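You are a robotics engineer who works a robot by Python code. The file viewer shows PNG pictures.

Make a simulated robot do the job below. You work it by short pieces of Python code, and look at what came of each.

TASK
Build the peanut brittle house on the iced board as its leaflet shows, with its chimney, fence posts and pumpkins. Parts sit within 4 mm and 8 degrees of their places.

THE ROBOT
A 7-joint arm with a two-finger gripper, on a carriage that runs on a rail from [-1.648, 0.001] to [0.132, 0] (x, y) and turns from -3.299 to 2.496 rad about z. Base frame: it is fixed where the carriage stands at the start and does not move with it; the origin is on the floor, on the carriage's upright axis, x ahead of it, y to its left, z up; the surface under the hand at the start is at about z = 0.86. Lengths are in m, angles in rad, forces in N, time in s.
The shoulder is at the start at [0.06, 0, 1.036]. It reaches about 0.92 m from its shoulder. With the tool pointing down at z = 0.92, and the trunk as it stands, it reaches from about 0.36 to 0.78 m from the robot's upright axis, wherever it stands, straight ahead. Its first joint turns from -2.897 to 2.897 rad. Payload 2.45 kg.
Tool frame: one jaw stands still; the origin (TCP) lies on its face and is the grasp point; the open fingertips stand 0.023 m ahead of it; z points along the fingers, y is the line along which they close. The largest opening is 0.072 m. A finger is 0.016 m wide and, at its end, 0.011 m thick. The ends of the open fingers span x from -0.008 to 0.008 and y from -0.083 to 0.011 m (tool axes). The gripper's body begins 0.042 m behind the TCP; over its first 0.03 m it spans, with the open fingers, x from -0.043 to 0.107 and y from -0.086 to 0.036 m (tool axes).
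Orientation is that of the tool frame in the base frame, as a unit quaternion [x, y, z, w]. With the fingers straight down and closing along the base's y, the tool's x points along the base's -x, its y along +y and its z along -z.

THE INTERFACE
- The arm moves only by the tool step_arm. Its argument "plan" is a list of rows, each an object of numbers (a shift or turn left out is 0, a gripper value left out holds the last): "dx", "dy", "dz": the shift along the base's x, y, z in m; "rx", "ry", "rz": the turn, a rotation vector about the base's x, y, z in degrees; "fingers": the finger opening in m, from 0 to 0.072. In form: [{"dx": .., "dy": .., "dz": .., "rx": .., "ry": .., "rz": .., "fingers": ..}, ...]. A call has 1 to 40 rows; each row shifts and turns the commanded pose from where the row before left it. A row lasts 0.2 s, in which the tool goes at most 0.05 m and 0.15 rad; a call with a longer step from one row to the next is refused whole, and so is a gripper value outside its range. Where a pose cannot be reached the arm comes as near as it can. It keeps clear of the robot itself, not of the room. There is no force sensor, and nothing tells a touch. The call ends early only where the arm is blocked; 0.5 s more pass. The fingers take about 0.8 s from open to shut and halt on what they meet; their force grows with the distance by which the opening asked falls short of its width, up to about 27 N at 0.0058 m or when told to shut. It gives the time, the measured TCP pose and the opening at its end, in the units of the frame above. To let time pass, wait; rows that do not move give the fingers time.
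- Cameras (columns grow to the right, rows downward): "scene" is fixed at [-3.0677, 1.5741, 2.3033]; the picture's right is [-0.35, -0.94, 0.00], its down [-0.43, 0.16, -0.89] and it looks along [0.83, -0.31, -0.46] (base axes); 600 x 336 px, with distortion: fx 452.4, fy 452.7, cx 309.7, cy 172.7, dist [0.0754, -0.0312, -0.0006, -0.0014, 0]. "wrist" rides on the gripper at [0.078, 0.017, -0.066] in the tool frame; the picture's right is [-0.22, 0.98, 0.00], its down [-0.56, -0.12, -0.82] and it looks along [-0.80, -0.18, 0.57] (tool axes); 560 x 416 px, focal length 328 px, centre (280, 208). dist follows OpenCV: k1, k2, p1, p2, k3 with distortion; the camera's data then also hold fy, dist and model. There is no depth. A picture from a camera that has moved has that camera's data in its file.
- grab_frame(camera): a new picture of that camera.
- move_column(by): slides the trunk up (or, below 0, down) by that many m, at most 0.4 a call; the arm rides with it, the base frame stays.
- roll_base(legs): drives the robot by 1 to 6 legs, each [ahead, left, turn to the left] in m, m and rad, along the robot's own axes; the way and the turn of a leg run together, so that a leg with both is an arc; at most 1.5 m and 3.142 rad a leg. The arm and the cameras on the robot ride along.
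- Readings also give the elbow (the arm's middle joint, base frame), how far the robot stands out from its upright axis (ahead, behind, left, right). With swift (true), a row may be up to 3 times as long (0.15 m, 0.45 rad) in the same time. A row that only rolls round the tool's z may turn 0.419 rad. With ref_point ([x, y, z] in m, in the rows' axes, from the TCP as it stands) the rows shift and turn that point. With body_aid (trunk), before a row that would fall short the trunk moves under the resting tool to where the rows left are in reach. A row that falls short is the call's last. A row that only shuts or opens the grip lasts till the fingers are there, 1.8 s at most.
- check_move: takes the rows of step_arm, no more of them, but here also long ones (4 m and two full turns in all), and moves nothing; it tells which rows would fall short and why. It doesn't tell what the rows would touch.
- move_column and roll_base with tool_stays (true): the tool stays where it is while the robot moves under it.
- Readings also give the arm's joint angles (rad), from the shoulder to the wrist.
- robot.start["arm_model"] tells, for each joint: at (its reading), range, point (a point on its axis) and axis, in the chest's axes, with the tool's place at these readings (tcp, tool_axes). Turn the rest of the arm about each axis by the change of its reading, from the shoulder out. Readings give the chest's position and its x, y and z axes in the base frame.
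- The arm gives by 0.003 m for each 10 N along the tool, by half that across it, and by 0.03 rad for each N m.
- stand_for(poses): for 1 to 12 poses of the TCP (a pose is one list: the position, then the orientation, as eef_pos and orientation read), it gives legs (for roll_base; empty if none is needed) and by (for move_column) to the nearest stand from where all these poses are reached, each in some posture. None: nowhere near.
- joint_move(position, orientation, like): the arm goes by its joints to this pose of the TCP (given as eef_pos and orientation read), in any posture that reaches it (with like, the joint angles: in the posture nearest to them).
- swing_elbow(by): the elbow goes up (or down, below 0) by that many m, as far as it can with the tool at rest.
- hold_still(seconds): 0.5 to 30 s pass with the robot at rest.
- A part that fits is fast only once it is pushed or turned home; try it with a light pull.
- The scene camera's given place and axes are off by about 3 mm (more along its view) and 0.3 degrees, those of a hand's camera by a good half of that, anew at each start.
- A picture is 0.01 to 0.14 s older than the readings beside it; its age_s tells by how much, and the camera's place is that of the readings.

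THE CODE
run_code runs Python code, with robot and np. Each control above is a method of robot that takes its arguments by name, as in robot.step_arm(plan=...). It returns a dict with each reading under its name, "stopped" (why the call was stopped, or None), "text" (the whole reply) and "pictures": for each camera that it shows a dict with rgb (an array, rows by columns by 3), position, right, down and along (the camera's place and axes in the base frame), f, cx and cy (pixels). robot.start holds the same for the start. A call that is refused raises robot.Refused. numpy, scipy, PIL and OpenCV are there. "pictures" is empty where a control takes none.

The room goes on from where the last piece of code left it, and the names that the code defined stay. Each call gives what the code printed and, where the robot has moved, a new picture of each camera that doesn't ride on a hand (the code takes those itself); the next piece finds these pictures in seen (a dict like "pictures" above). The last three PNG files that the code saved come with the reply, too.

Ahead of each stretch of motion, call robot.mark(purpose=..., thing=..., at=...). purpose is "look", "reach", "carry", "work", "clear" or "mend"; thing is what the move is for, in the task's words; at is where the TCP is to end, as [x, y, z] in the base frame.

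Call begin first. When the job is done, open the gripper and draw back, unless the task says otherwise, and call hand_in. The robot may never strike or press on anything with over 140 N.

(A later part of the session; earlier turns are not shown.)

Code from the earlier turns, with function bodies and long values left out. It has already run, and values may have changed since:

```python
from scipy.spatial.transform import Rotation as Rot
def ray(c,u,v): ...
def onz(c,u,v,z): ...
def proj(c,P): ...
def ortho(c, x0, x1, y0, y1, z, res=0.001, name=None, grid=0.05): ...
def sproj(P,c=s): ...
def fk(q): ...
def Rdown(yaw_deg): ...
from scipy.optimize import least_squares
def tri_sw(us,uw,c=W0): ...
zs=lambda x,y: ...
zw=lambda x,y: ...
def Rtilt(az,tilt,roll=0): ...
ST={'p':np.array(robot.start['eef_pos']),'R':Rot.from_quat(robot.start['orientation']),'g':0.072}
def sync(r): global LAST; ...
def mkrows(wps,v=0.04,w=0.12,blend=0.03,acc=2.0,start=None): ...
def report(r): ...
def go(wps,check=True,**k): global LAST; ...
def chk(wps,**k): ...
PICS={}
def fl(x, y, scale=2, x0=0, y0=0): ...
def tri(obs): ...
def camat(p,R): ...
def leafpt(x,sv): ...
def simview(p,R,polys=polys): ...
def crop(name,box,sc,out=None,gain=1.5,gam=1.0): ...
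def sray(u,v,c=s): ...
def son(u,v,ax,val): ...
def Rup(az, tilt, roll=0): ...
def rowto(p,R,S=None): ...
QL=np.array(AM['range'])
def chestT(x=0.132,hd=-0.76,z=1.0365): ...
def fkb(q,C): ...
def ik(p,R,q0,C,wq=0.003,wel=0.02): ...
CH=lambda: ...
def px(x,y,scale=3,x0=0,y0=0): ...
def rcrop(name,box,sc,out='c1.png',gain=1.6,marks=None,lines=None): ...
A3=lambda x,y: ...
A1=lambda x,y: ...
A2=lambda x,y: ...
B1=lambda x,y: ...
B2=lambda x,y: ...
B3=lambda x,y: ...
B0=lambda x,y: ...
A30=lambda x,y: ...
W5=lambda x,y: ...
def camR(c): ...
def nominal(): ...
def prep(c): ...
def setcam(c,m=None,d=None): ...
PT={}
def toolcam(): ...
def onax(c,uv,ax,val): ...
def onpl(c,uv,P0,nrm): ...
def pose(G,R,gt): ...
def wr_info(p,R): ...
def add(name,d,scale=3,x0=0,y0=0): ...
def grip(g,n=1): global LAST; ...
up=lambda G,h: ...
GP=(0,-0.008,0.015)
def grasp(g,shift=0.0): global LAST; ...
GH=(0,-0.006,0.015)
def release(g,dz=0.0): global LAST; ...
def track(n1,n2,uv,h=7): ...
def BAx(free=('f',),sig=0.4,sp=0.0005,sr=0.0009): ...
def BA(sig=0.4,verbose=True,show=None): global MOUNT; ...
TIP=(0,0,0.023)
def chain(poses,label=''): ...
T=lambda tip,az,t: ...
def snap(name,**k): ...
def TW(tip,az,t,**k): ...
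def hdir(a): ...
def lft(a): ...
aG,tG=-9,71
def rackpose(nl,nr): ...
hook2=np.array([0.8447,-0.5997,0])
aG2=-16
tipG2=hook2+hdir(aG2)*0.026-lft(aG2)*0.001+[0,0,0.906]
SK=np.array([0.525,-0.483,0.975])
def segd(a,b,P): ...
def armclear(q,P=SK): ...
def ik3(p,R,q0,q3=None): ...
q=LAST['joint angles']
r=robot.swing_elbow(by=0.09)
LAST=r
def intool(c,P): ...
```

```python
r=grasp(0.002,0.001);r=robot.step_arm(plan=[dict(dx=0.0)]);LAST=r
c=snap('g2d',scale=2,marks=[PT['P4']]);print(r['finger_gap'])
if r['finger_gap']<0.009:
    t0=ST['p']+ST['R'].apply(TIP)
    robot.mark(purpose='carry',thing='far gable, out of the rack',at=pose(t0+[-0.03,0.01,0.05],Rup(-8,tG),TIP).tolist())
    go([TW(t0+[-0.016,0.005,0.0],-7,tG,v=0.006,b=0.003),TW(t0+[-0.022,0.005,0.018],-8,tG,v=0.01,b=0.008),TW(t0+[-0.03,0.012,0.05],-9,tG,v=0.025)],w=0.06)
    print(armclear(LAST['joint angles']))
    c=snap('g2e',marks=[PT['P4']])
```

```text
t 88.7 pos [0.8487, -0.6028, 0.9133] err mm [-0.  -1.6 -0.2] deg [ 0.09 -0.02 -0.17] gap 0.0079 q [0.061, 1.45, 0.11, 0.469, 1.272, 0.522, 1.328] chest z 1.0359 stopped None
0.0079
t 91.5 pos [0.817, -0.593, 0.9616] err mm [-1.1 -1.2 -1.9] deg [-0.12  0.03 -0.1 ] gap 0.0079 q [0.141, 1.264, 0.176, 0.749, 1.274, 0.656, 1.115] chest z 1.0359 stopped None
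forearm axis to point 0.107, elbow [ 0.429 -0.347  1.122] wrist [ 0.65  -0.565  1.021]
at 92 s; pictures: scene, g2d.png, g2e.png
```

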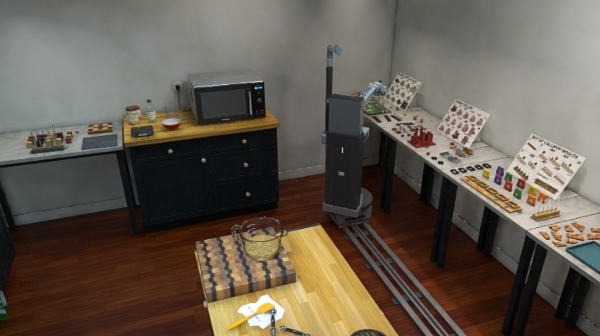

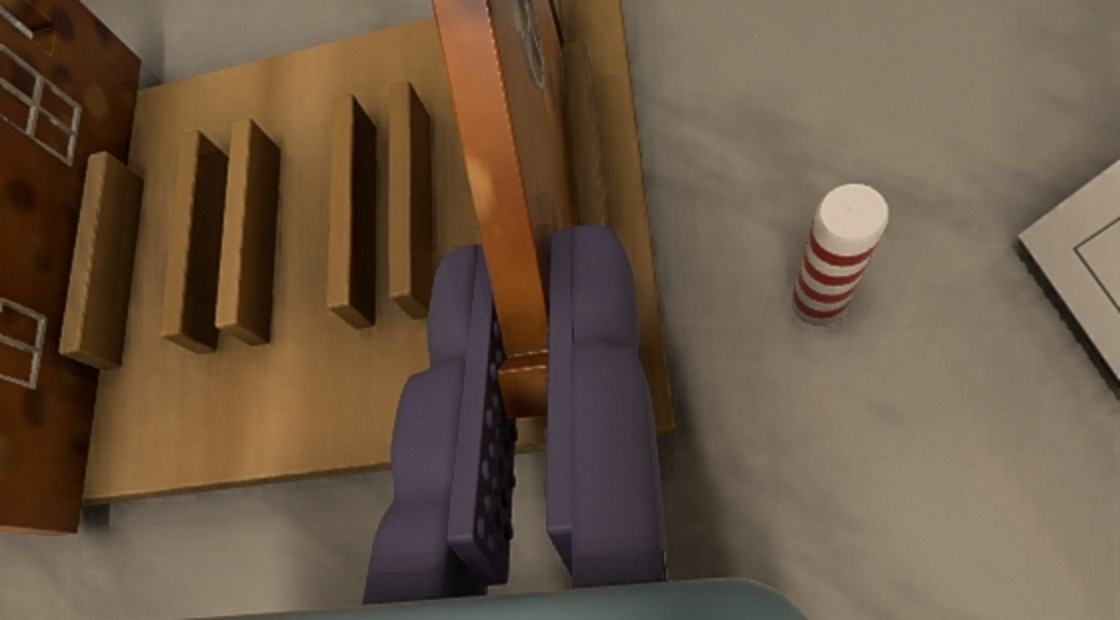

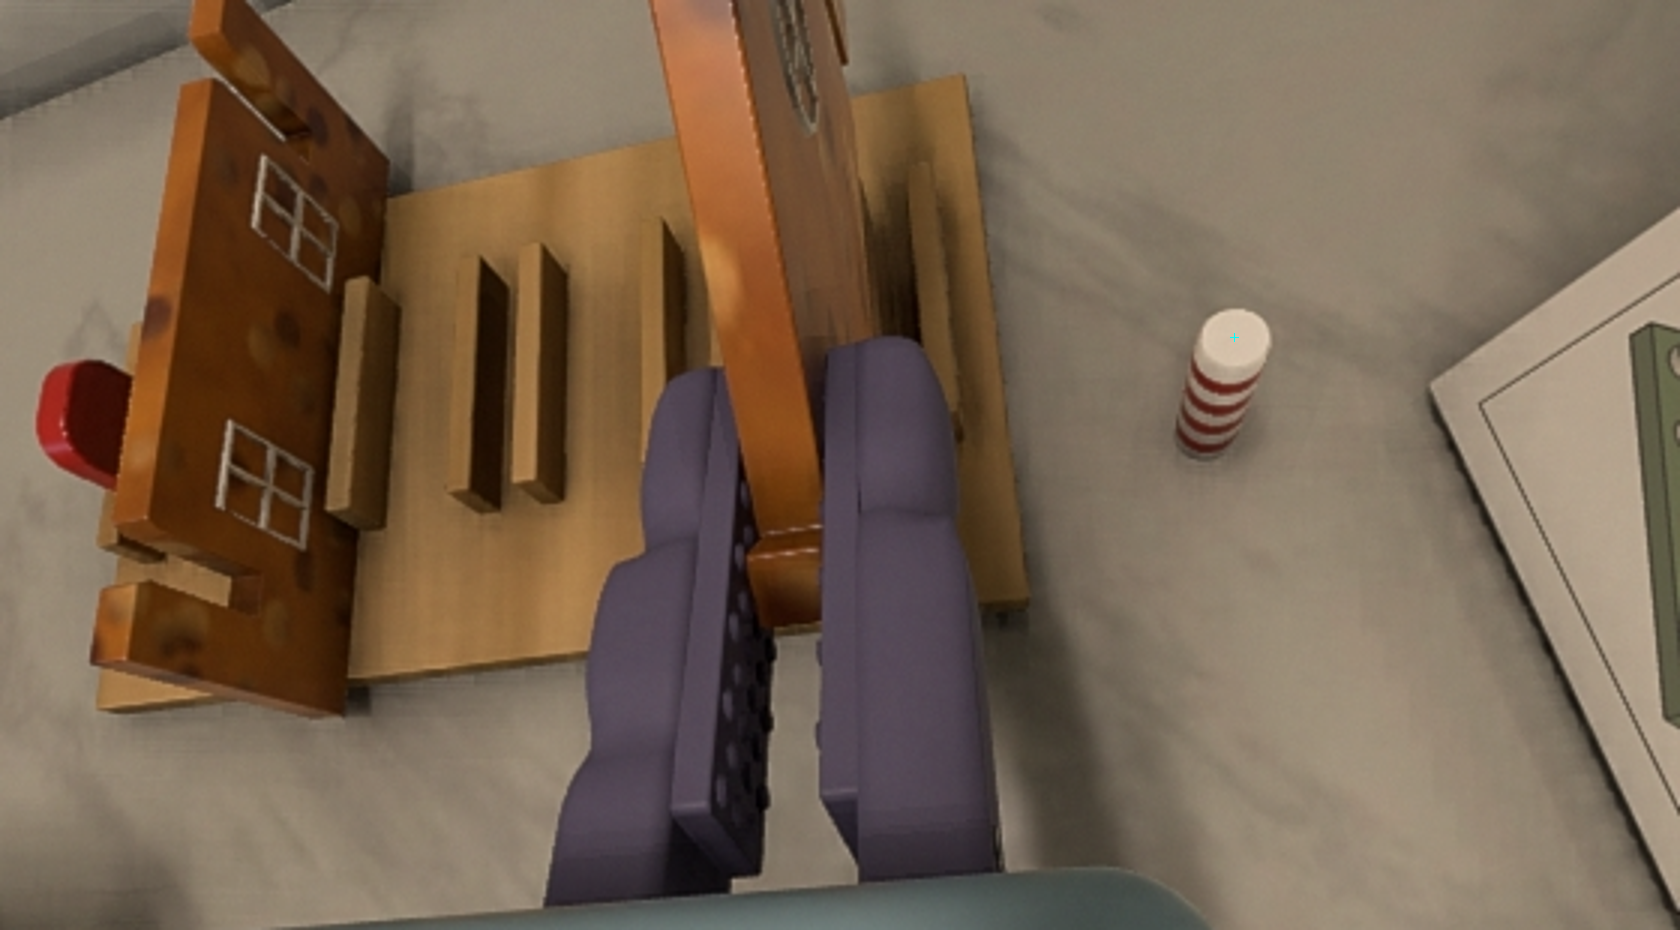

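```python
c=PICS['g2e']
nl=onax(c,px(96,706),2,0.8675);nr=onax(c,px(1029,597),2,0.8675);RK2=rackpose(nl,nr);print(nl,nr,RK2)
print('wall1 near top',onax(c,px(90,664),2,0.9235),onax(c,px(125,661),2,0.9235),'far',onax(c,px(191,47),2,0.9235),'rail',onax(c,px(958,412),2,0.881))
tc=toolcam();Rl=Rup(0,tG)
def gab(Pt): # tool point -> (u along, lateral, h) relative to fingertip when level
    return Rl.apply(np.array(Pt)-TIP)
print('hook outer near',gab(onax(tc,px(765,627),1,-0.0079)),'notch corner',gab(onax(tc,px(847,64),1,0.0)))
# gable outline from earlier pictures (gable 2 in rack, near face)
P0=PT['g2bn'];nrm=lft(3.7)
for nm,uv in [('w2a',(1374,337)),('w2a',(1358,264)),('w2a',(1342,198)),('w2a',(1403,85)),('w2a',(1413,142)),('w2a',(1470,220)),('w2a',(1523,219)),('w2a',(1525,146)),('w2a',(1496,147))]:
    P=onpl(PICS[nm],px(*uv),P0,nrm);print(uv,round((P-P0)@hdir(3.7),4),round(P[2]-0.8685,4))
print('apex u',(PT['g1an']-PT['g1bn'])@hdir(3.7),PT['g1an'][2]-0.8685)
_=rcrop('g2e',(240,0,320,130),10,'c1.png',gain=2.2)
```

```text
[ 0.8728 -0.4007  0.8675] [ 0.8363 -0.6163  0.8675] (np.float64(-9.600840444324362), array([ 0.9187, -0.5194,  0.8675]))
wall1 near top [ 0.8532 -0.4598  0.9235] [ 0.8518 -0.4667  0.9235] far [ 0.9828 -0.4824  0.9235] rail [ 0.8727 -0.6128  0.881 ]
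hook outer near [-0.0291  0.0079  0.0091] notch corner [ 0.0833 -0.     -0.0333]
(1374, 337) 0.0003 -0.0007
(1358, 264) 0.0134 -0.0002
(1342, 198) 0.0262 -0.0004
(1403, 85) 0.024 0.028
(1413, 142) 0.0156 0.0268
(1470, 220) -0.003 0.0356
(1523, 219) -0.0102 0.0463
(1525, 146) -0.0036 0.0503
(1496, 147) 0.0004 0.045
apex u 0.05907318975303048 0.0870005362893036
at 92 s; pictures: c1.png
```

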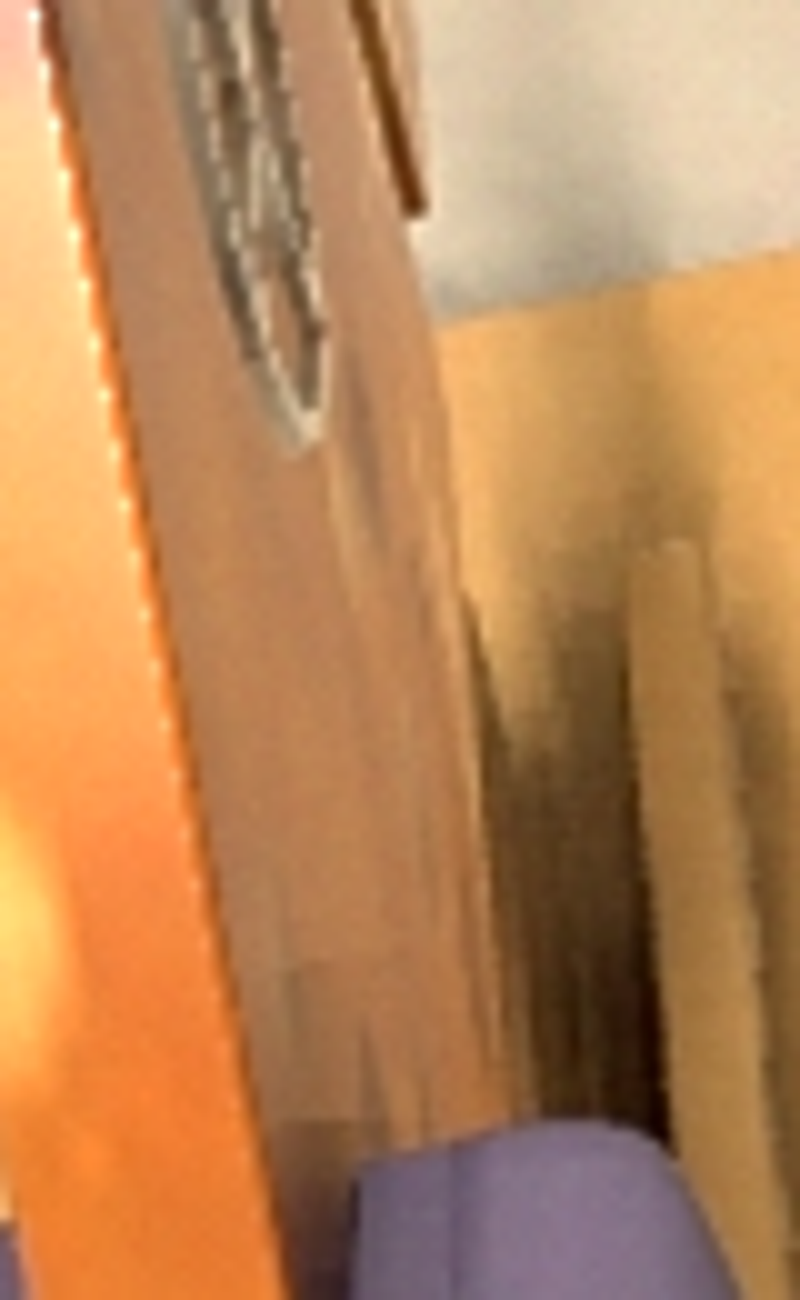

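```python
P4=PT['P4'].copy();a0=-70;tP=57
tip0=np.array([P4[0],P4[1],0])+lft(a0)*0.0105-hdir(a0)*0.0822+[0,0,0.9237]
W=tip0-hdir(a0)*0.2046*np.sin(np.radians(tP));rad=0.2046*np.sin(np.radians(tP))
print(tip0,W,wr_info(pose(tip0,Rup(a0,tP),TIP),Rup(a0,tP)))
sweep=[TW(W+hdir(a)*rad,a,tP,v=0.005,b=0) for a in np.linspace(a0,-90,9)[1:]]
wpA=[TW((0.83,-0.575,0.985),-22,73,b=0.02),TW((0.83,-0.565,0.99),-48,73,b=0.02),TW(tip0+[-0.006,0.006,0.055],a0,64,b=0.015),TW(tip0+[0,0,0.02],a0,tP,v=0.02)]
r=chk(wpA+[TW(tip0,a0,tP)]+[dict(x,v=0.02) for x in sweep],w=0.1,v=0.03)
for x in wpA+sweep[-1:]: print(wr_info(x['p'],x['R']))
```

```text
[ 0.8435 -0.5791  0.9237] [ 0.7848 -0.4178  0.9237] wrist [ 0.785 -0.418  1.035] dist 0.7178
19 rows
every row is in reach
wrist [ 0.649 -0.502  1.045] dist 0.6615
wrist [ 0.699 -0.42   1.05 ] dist 0.6476
wrist [ 0.775 -0.4    1.068] dist 0.7007
wrist [ 0.785 -0.418  1.055] dist 0.7181
wrist [ 0.785 -0.418  1.035] dist 0.7178
at 92 s; pictures: scene
```

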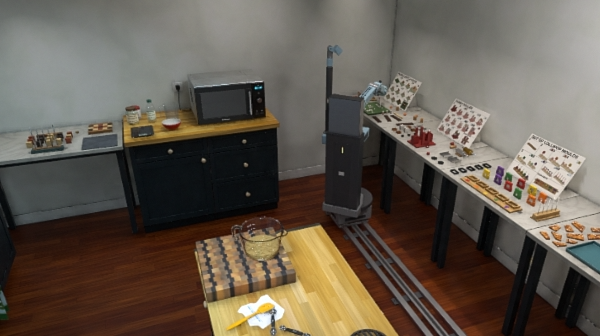

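```python
wpA[2]=TW(tip0-hdir(a0)*0.008+[0,0,0.055],a0,64,b=0.015)
robot.mark(purpose='work',thing='farthest fence post, swept into reach with the gable',at=sweep[-1]['p'].tolist())
r=go(wpA,w=0.1,v=0.03);print(r['elbow'],armclear(r['joint angles']))
c=snap('p4a',marks=[P4,P4-[0,0,0.037],nr,PT['leafL']]);print(intool(c,P4))
```

```text
t 95.3 pos [0.8363, -0.5627, 0.9555] err mm [-0.6 -1.7 -0.7] deg [-0.37 -0.37  0.09] gap 0.0079 q [-0.328, 1.297, -0.496, 0.635, 2.878, -0.613, 1.292] chest z 1.0364 stopped None
[0.5289, -0.2207, 1.1108] forearm axis to point 0.248, elbow [ 0.53  -0.222  1.114] wrist [ 0.783 -0.42   1.054]
[0.0054 0.0102 0.1149]
at 95 s; pictures: scene, p4a.png
```

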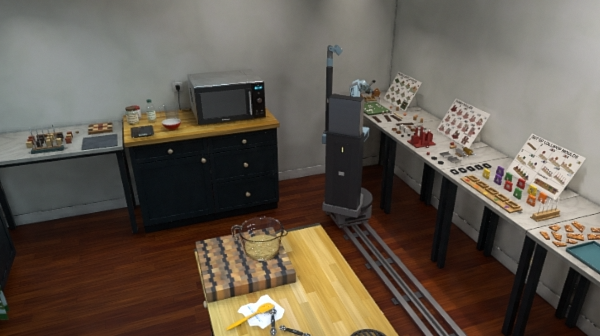

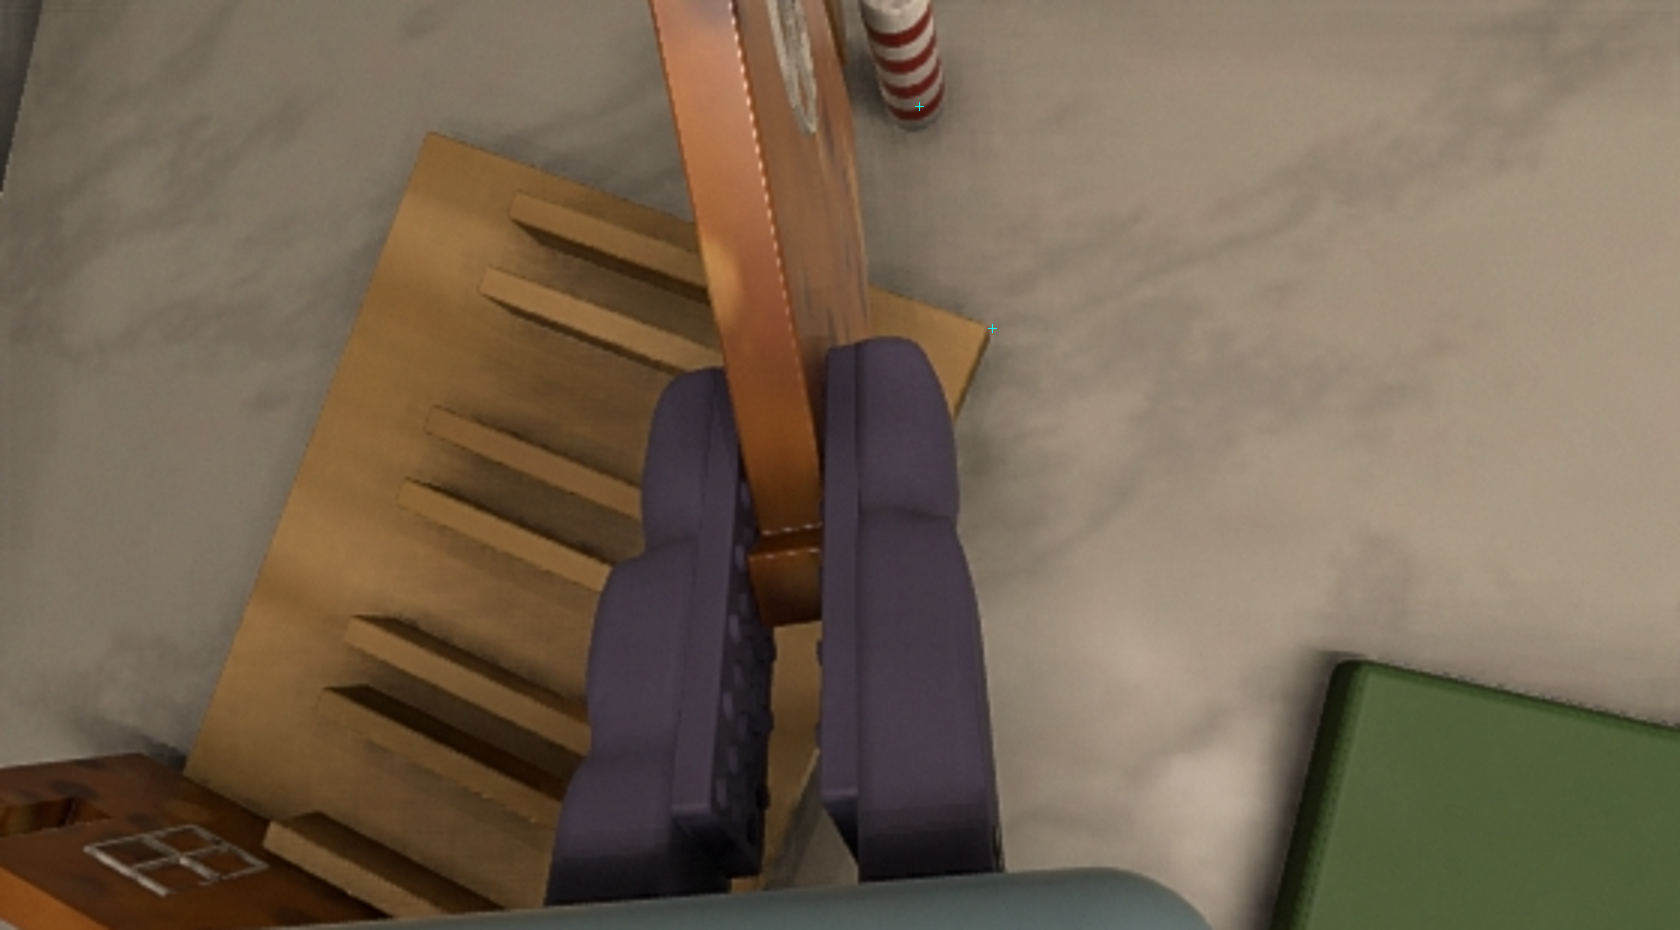

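```python
ST['p']=ST['p']+np.array([0,-0.001,-0.0006])
go([TW(tip0,a0,tP,v=0.008)])
c=snap('p4b',scale=2)
go(sweep[:3],w=0.03,v=0.02)
c=snap('p4c',scale=2)
```

```text
t 96.2 pos [0.8366, -0.5618, 0.9367] err mm [-0.3 -0.8  0.5] deg [-0.28 -0.25  0.12] gap 0.0079 q [-0.298, 1.304, -0.37, 0.639, 2.679, -0.621, 1.403] chest z 1.033 stopped None
t 98.0 pos [0.8171, -0.5655, 0.9372] err mm [-0.7  1.   1. ] deg [-0.17 -0.07 -0.19] gap 0.0079 q [-0.264, 1.299, -0.237, 0.63, 2.517, -0.794, 1.613] chest z 1.0334 stopped None
at 98 s; pictures: scene, p4b.png, p4c.png
```

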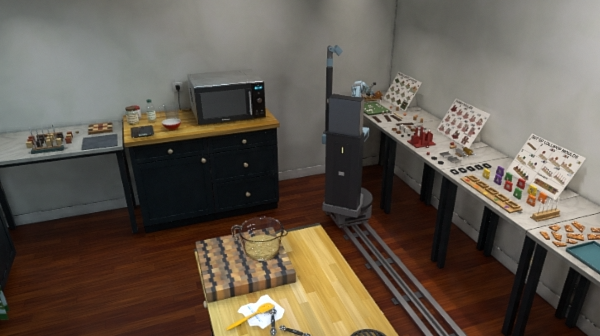

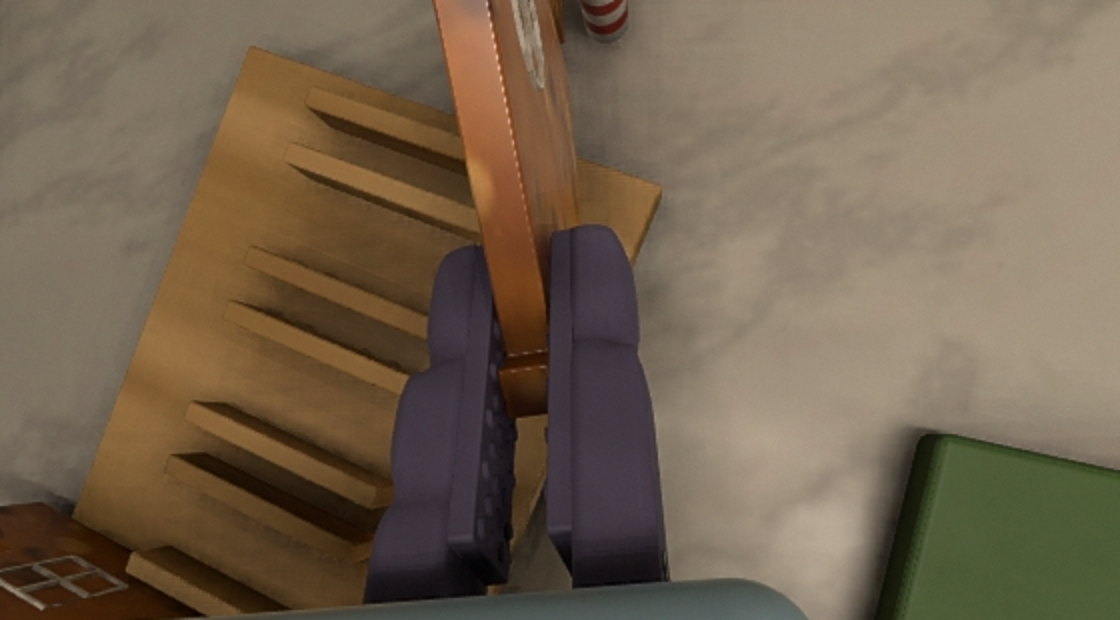

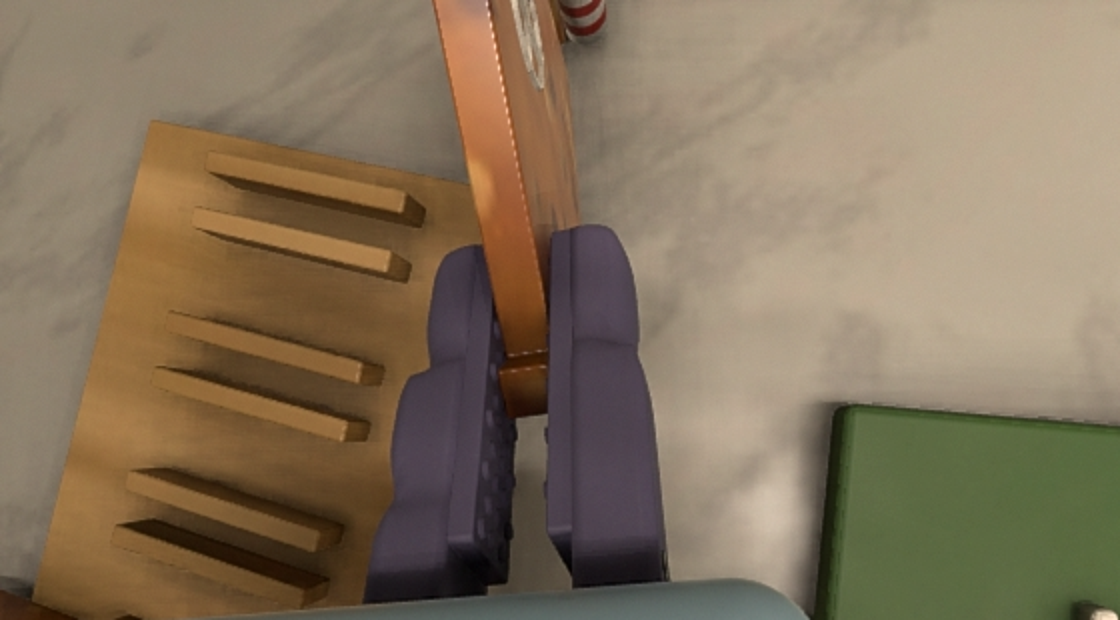

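```python
go(sweep[3:],w=0.035,v=0.02)
c=snap('p4d',scale=2)
t1=ST['p']+ST['R'].apply(TIP)
robot.mark(purpose='carry',thing='gable, to within reach',at=[0.846,-0.28,0.906])
go([TW(t1+[0.005,0.003,0.002],-89,tP,v=0.008,b=0.003),TW(t1+[0.008,0.02,0.055],-88,tP+3,v=0.025)])
c=snap('p4e')
```

```text
t 100.2 pos [0.785, -0.5699, 0.9362] err mm [ 0.2  0.2 -0. ] deg [-0.3   0.1  -0.15] gap 0.0079 q [-0.236, 1.299, -0.14, 0.625, 2.457, -1.042, 1.847] chest z 1.0361 stopped None
t 101.4 pos [0.7923, -0.5491, 0.9899] err mm [ 0.2  0.4 -0.3] deg [-0.09 -0.25 -0.17] gap 0.0079 q [-0.283, 1.182, -0.166, 0.745, 2.407, -1.019, 1.878] chest z 1.0361 stopped None
at 101 s; pictures: scene, p4d.png, p4e.png
```

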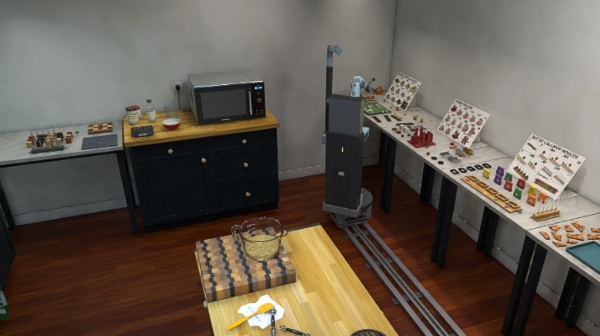

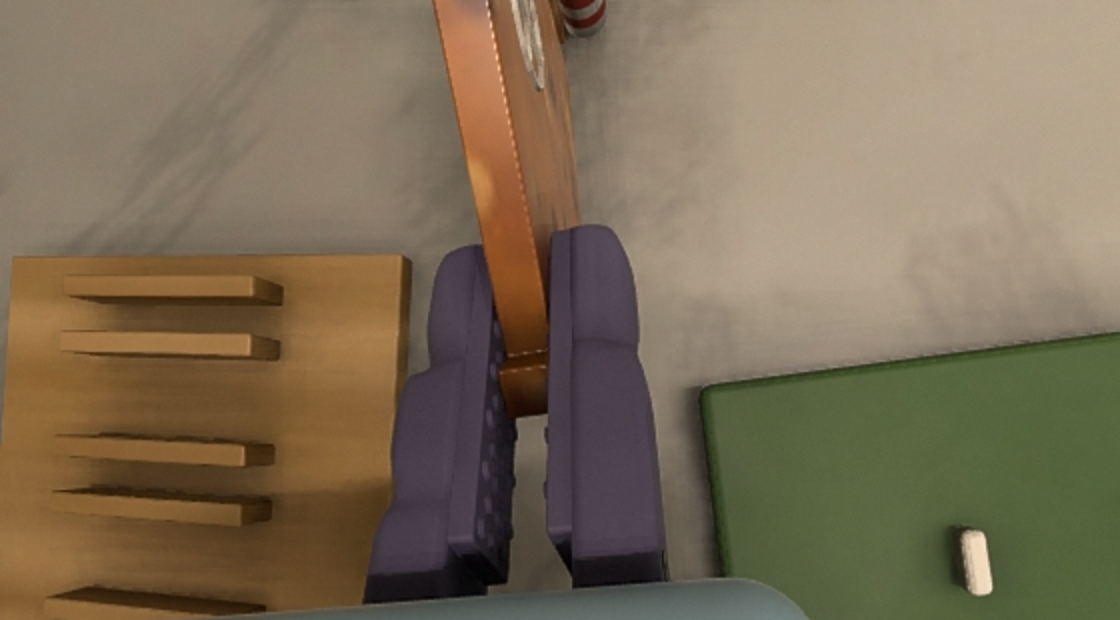

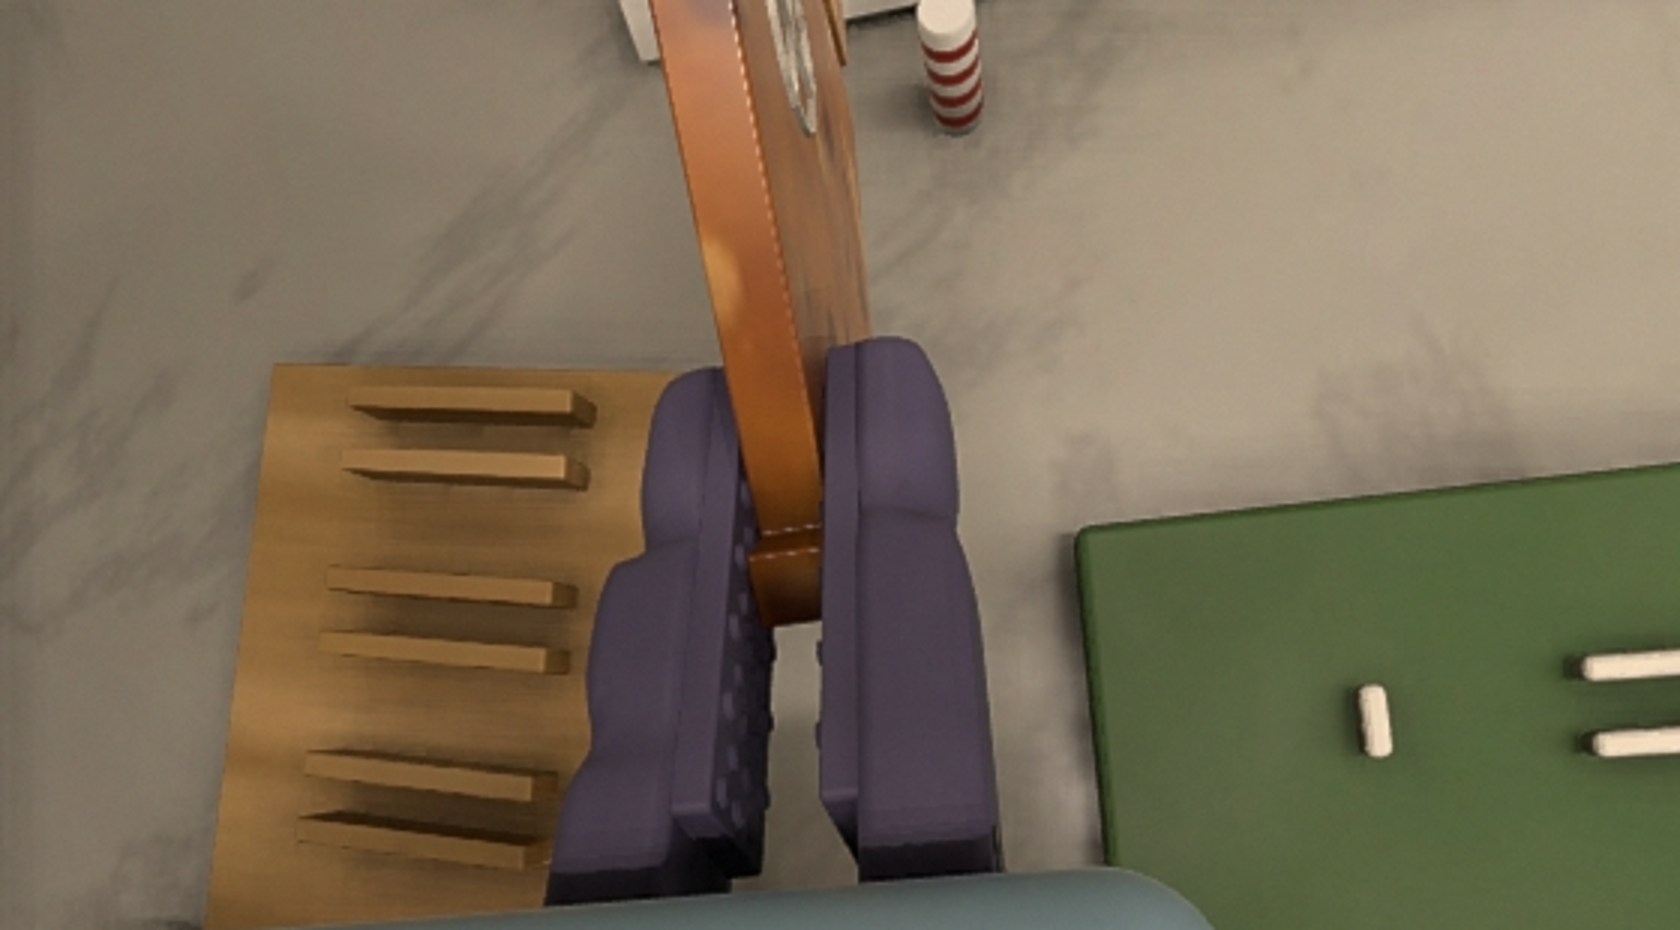

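```python
c=PICS['p4e'];P4n=onax(c,px(947,14),2,0.898);print(P4n,onax(c,px(957,110),2,0.861))
wp=[TW((0.805,-0.52,1.015),-89,68,b=0.04),TW((0.844,-0.35,1.015),-90,tG,b=0.04),TW((0.844,-0.300,0.975),-90,tG,b=0.025),TW((0.844,-0.300,0.925),-90,tG,v=0.02)]
r=chk(wp,v=0.035)
if 'every row' in r['text']:
    r=go(wp,v=0.035);print(r['elbow']);c=snap('g2f',scale=2,marks=[PT['sock1'],nl])
```

```text
[ 0.7784 -0.6742  0.898 ] [ 0.7791 -0.6765  0.861 ]
13 rows
every row is in reach
t 104.4 pos [0.8439, -0.2791, 0.9331] err mm [-0.1 -0.8  0.6] deg [-0.07 -0.18  0.03] gap 0.0079 q [-0.792, 1.206, -0.328, 1.026, 2.442, -1.347, 2.487] chest z 1.0361 stopped None
[0.5654, -0.0345, 1.1466]
at 104 s; pictures: scene, g2f.png
```

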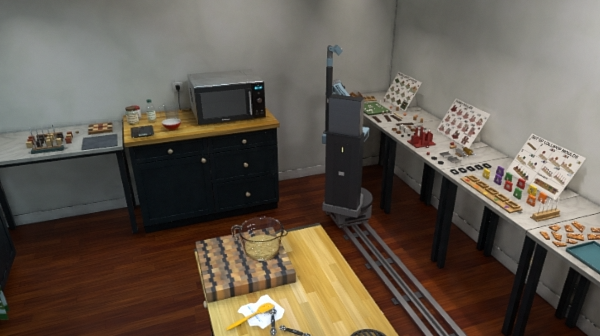

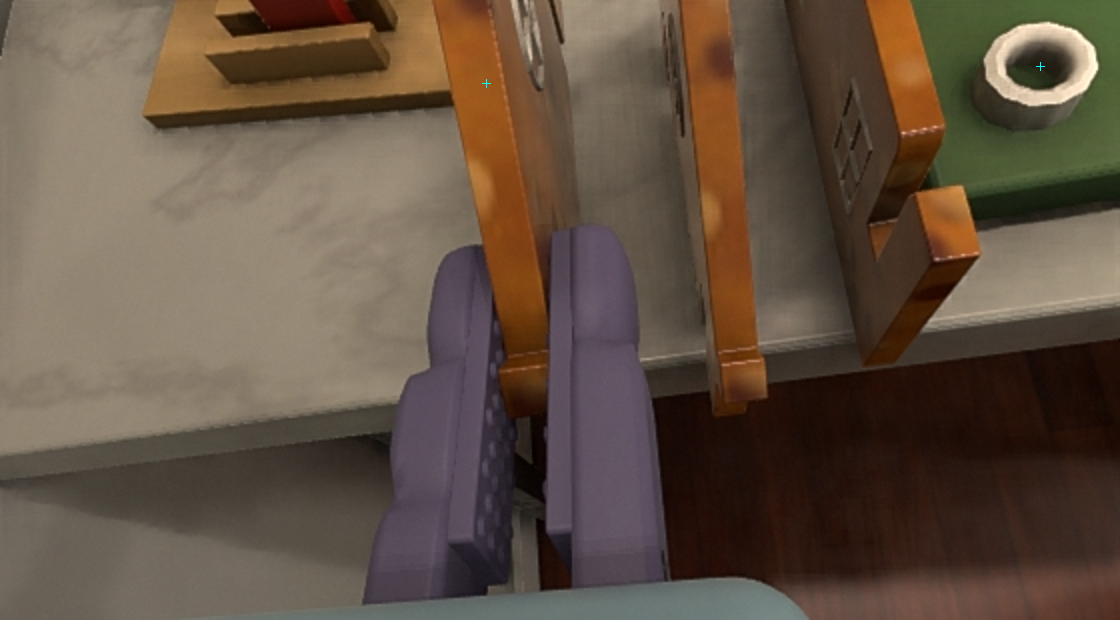

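```python
go([TW((0.844,-0.300,0.8977),-90,tG,v=0.01)])
robot.mark(purpose='clear',thing='gable',at=[0.841,-0.26,0.95])
release(0.02)
c=snap('g2g',scale=2)
G4=np.array([0.7786,-0.6748,0.888])
for a,t in [(-30,55),(-36,54),(-42,53),(-30,60)]:
    print(a,t,wr_info(pose(G4,Rup(a,t),GP),Rup(a,t)))
```

```text
t 105.5 pos [0.8455, -0.2791, 0.9058] err mm [ 1.5 -0.8  0.6] deg [-0.18 -0.2   0.14] gap 0.0079 q [-0.792, 1.255, -0.33, 1.009, 2.44, -1.339, 2.513] chest z 1.0362 stopped None
t 106.1 pos [0.8455, -0.2792, 0.9057] err mm [ 1.5 -0.9  0.5] deg [-0.07 -0.18  0.03] gap 0.0195 q [-0.792, 1.255, -0.33, 1.009, 2.44, -1.339, 2.513] chest z 1.0361 stopped None
-30 55 wrist [ 0.635 -0.601  1.001] dist 0.7277
-36 54 wrist [ 0.645 -0.588  1.004] dist 0.7238
-42 53 wrist [ 0.657 -0.576  1.006] dist 0.7221
-30 60 wrist [ 0.627 -0.597  0.986] dist 0.7199
at 106 s; pictures: scene, g2g.png
```

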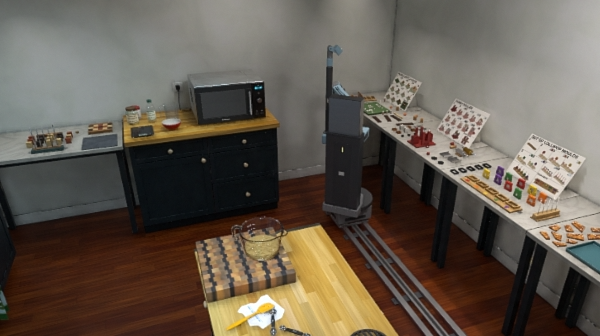

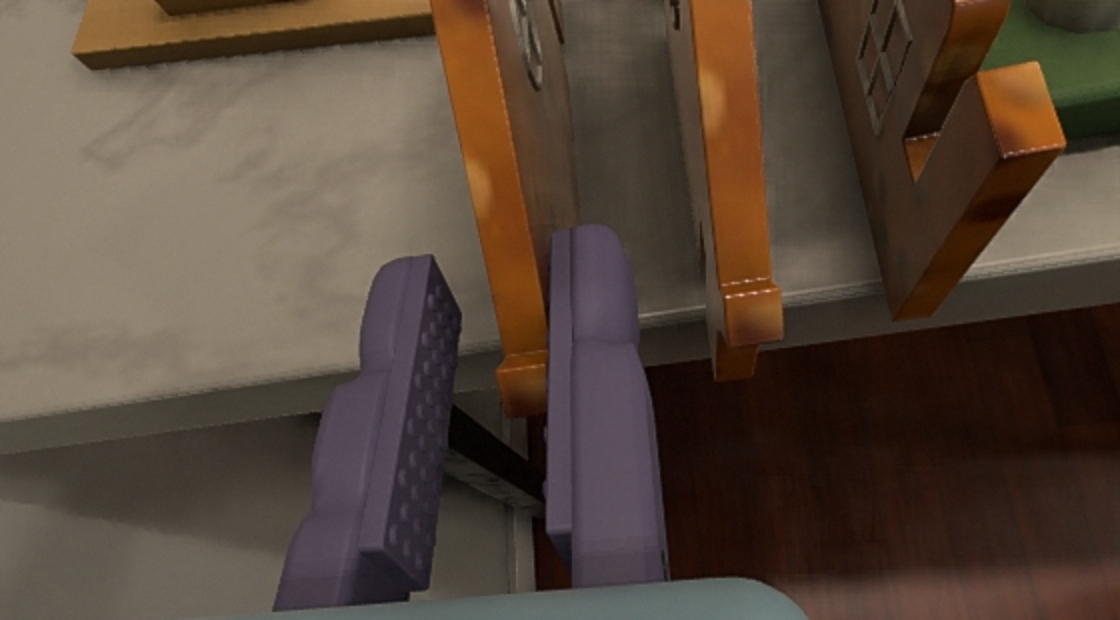

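```python
R4=Rup(-42,55)
wp=[TW((0.841,-0.299,0.899),-90,tG,v=0.01,b=0.002),TW((0.841,-0.287,0.95),-90,tG,v=0.025,b=0.02),TW((0.838,-0.30,1.0),-87,tG,b=0.025),TW((0.81,-0.42,1.01),-68,67,b=0.05,g=0.026),TW((0.785,-0.60,0.985),-48,60,b=0.05),dict(p=pose(up(G4,0.04)-hdir(-42)*0.012,R4,GP),R=R4,v=0.025)]
K4=np.array([0.438,-0.428,0.888]);R4b=Rup(-5,55)
r=chk(wp+[dict(p=pose(G4,R4,GP))],w=0.12,v=0.038)
if 'every row' in r['text']:
    robot.mark(purpose='reach',thing='fence post',at=pose(G4,R4,GP).tolist())
    r=go(wp,w=0.12,v=0.038);print(r['elbow'],armclear(r['joint angles']));c=snap('p4f',marks=[P4n])
    print(armclear(ik3(pose(G4,R4,GP),R4,r['joint angles'])))
```

```text
19 rows
every row is in reach
t 110.2 pos [0.7545, -0.6639, 0.9356] err mm [-0.7  0.6 -1. ] deg [-0.09  0.04  0.05] gap 0.0258 q [0.031, 1.222, -0.171, 0.785, 0.757, 0.279, 2.328] chest z 1.0361 stopped None
[0.4468, -0.322, 1.1394] forearm axis to point 0.124, elbow [ 0.448 -0.323  1.139] wrist [ 0.644 -0.564  1.04 ]
forearm axis to point 0.093, elbow [ 0.453 -0.332  1.09 ] wrist [ 0.654 -0.573  1.001]
at 110 s; pictures: scene, p4f.png
```

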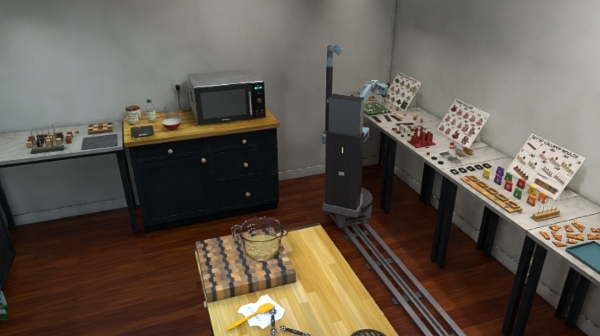

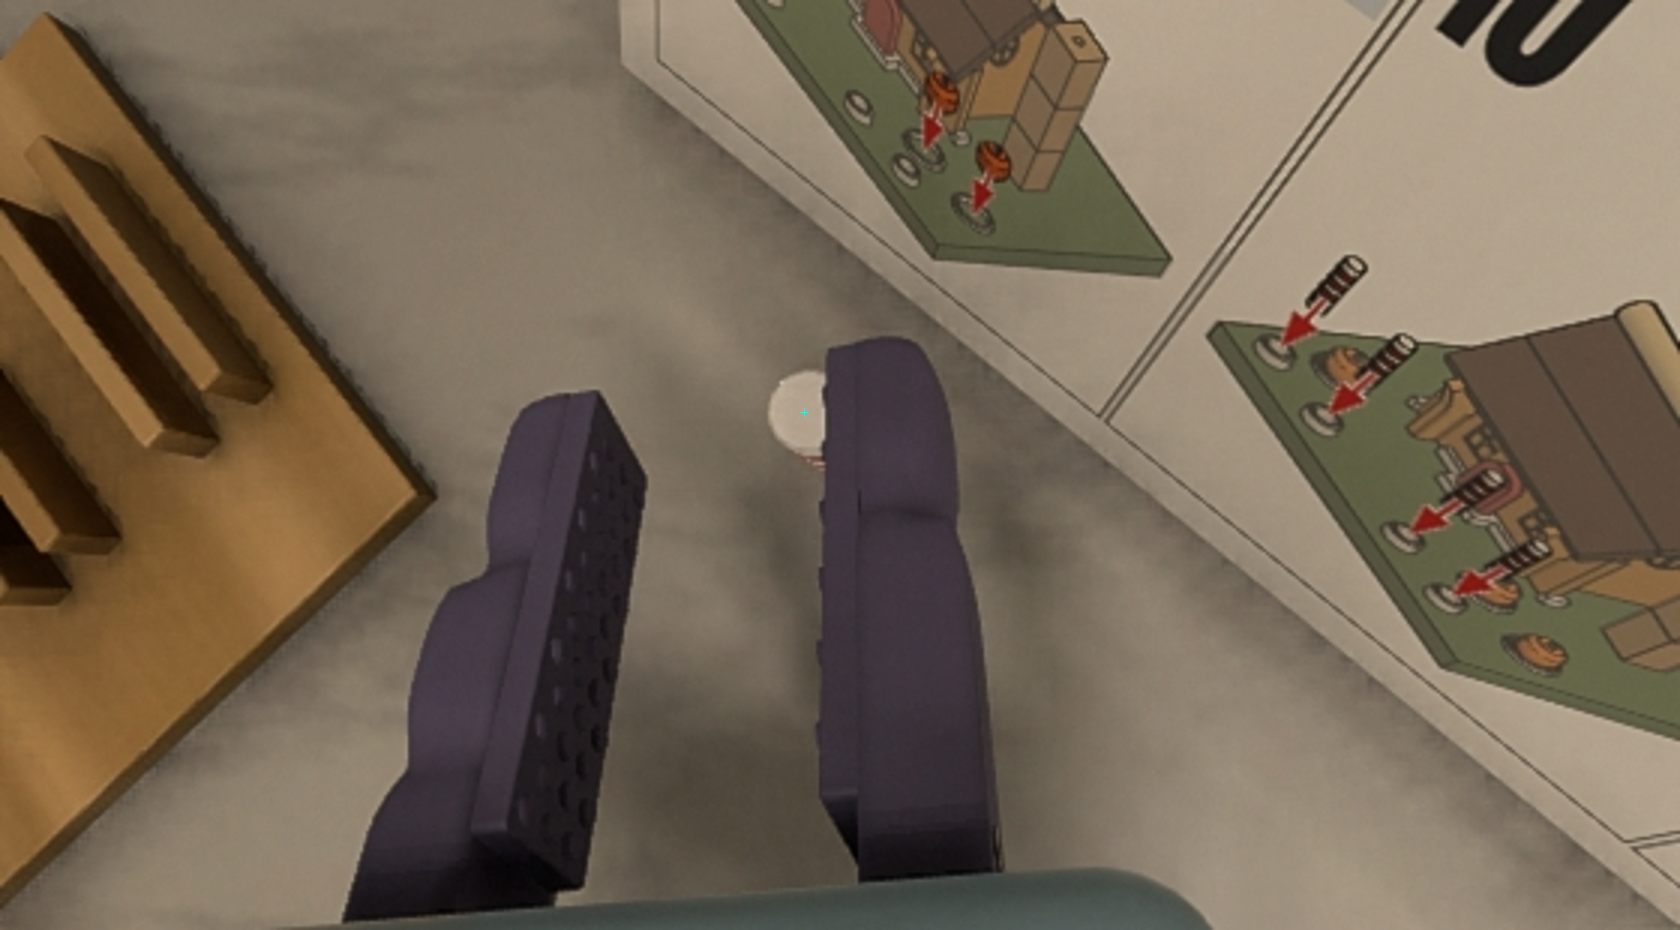

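```python
P=onax(PICS['p4f'],px(812,411),2,0.898);print(P)
G4=np.array([P[0],P[1],0.8885])
go([dict(p=pose(up(G4,0.015)-hdir(-42)*0.003,R4,GP),v=0.02,b=0.005),dict(p=pose(G4,R4,GP),v=0.012)])
r=grasp(0.004,0.002)
c=snap('p4g',scale=2)
K4=np.array([0.438,-0.428,0.8880])
wp=[dict(p=pose(G4+[-0.015,0.02,0.07],R4,GH),b=0.04),dict(p=pose([0.66,-0.58,1.015],Rup(-25,55),GH),R=Rup(-25,55),b=0.06),dict(p=pose([0.45,-0.45,1.02],R4b,GH),R=R4b,b=0.035),dict(p=pose(up(K4,0.04),R4b,GH),v=0.03,b=0.01),dict(p=pose(K4,R4b,GH),v=0.012)]
r=chk(wp)
```

```text
[ 0.7777 -0.6751  0.898 ]
t 111.5 pos [0.763, -0.6721, 0.899] err mm [-0.2  0.7  1.9] deg [-0.09  0.04  0.05] gap 0.0258 q [0.026, 1.342, -0.223, 0.637, 0.756, 0.312, 2.374] chest z 1.0361 stopped None
t 112.3 pos [0.7646, -0.672, 0.8972] err mm [ 0.1 -0.7  0.1] deg [-0.09  0.04  0.05] gap 0.0108 q [0.023, 1.344, -0.227, 0.635, 0.754, 0.312, 2.379] chest z 1.0361 stopped None
20 rows
every row is in reach
at 112 s; pictures: scene, p4g.png
```

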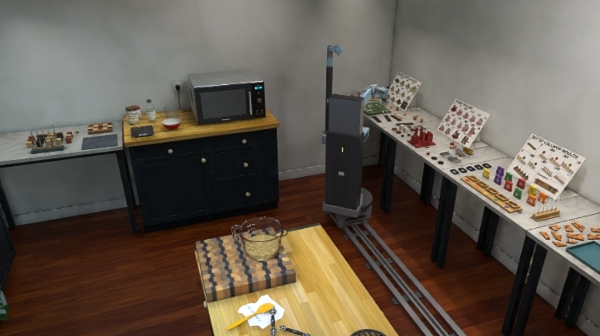

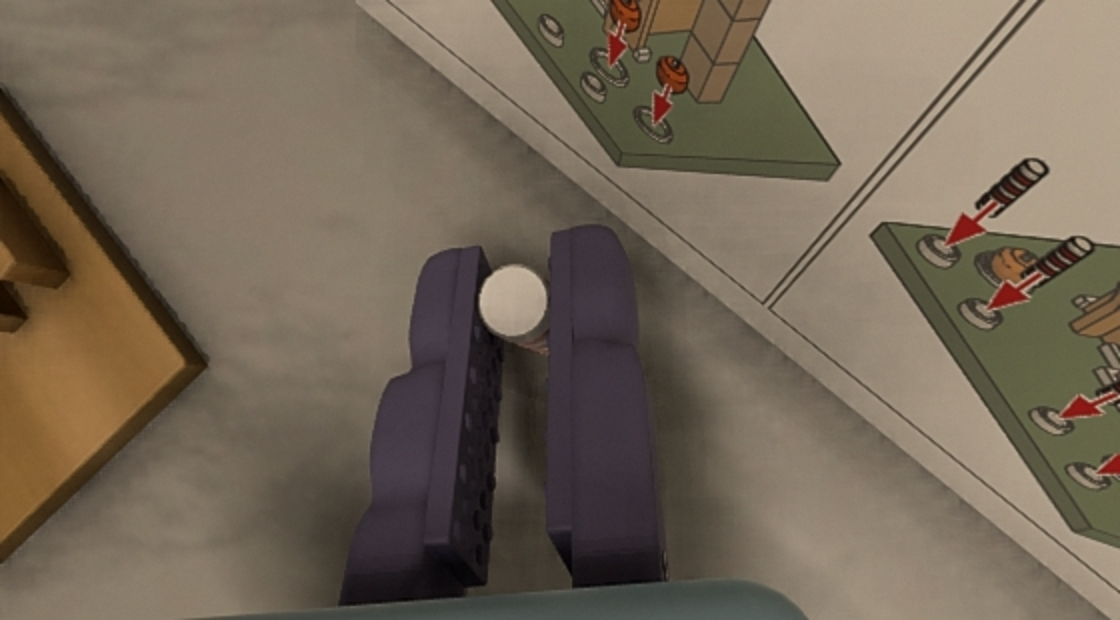

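```python
robot.mark(purpose='carry',thing='fence post, to within reach',at=pose(K4,R4b,GH).tolist())
r=go(wp);print(r['elbow'])
c=snap('p4h',scale=2)
```

```text
t 116.7 pos [0.4246, -0.4326, 0.8969] err mm [-0.6  0.3  0.3] deg [ 0.18 -0.09 -0.07] gap 0.0108 q [1.37, 1.176, 1.127, 2.236, 0.478, -0.094, 1.264] chest z 1.0362 stopped None
[0.0053, -0.3868, 1.1764]
at 117 s; pictures: scene, p4h.png
```

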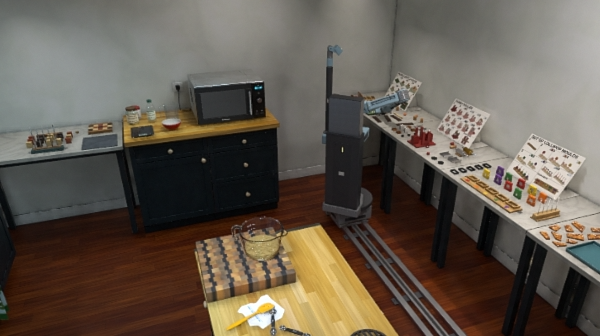

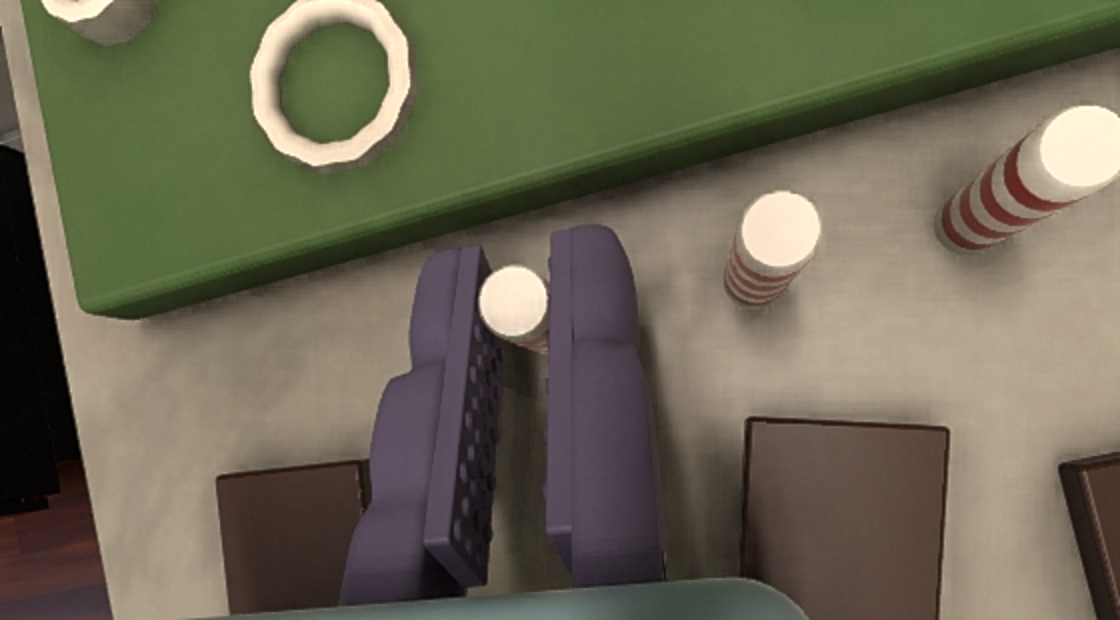

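```python
robot.mark(purpose='clear',thing='fence post',at=pose(up(K4,0.04),R4b,GH).tolist())
release(0.019)
aW=-9.9;Rw1=Rup(aW,45);w1=np.array([0.8518,-0.4667,0.0])
tcpW1=w1+hdir(aW)*0.046-lft(aW)*0.002+[0,0,0.9285];print(wr_info(tcpW1,Rw1))
side=R4b.apply([0,0.002,0]);p0=ST['p'].copy()
wp=[dict(p=p0+side+[0,0,0.001],v=0.01,b=0.001),dict(p=p0+side+[-0.003,0,0.035],v=0.03,b=0.01),dict(p=[0.44,-0.425,1.035],b=0.04,g=0.021),dict(p=[0.70,-0.445,1.04],R=Rup(aW,48),b=0.1),dict(p=tcpW1+[-0.03,0.005,0.06],R=Rw1,b=0.02),dict(p=tcpW1-hdir(aW)*0.012+[0,0,0.032],v=0.025)]
r=chk(wp+[dict(p=tcpW1)])
if 'every row' in r['text']:
    robot.mark(purpose='reach',thing='wall in the rack',at=tcpW1.tolist())
    r=go(wp);print(r['elbow'],armclear(r['joint angles']));c=snap('w1a',marks=[w1+[0,0,0.9235],w1+hdir(aW)*0.15+[0,0,0.9235],w1+hdir(aW)*0.075+[0,0,0.9235]])
```

```text
t 117.5 pos [0.4245, -0.4328, 0.8968] err mm [-0.7  0.1  0.2] deg [ 0.17 -0.24 -0.07] gap 0.0191 q [1.37, 1.178, 1.127, 2.236, 0.478, -0.093, 1.264] chest z 1.0361 stopped None
wrist [ 0.77  -0.455  1.057] dist 0.7272
19 rows
every row is in reach
t 121.7 pos [0.8836, -0.4745, 0.9605] err mm [-1.3  0.   0. ] deg [-0.2  -0.19  0.14] gap 0.021 q [-0.147, 1.21, -0.038, 0.649, 0.412, 0.724, 2.147] chest z 1.0372 stopped None
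[0.4981, -0.2659, 1.1443] forearm axis to point 0.226, elbow [ 0.496 -0.264  1.145] wrist [ 0.758 -0.452  1.089]
at 122 s; pictures: scene, w1a.png
```

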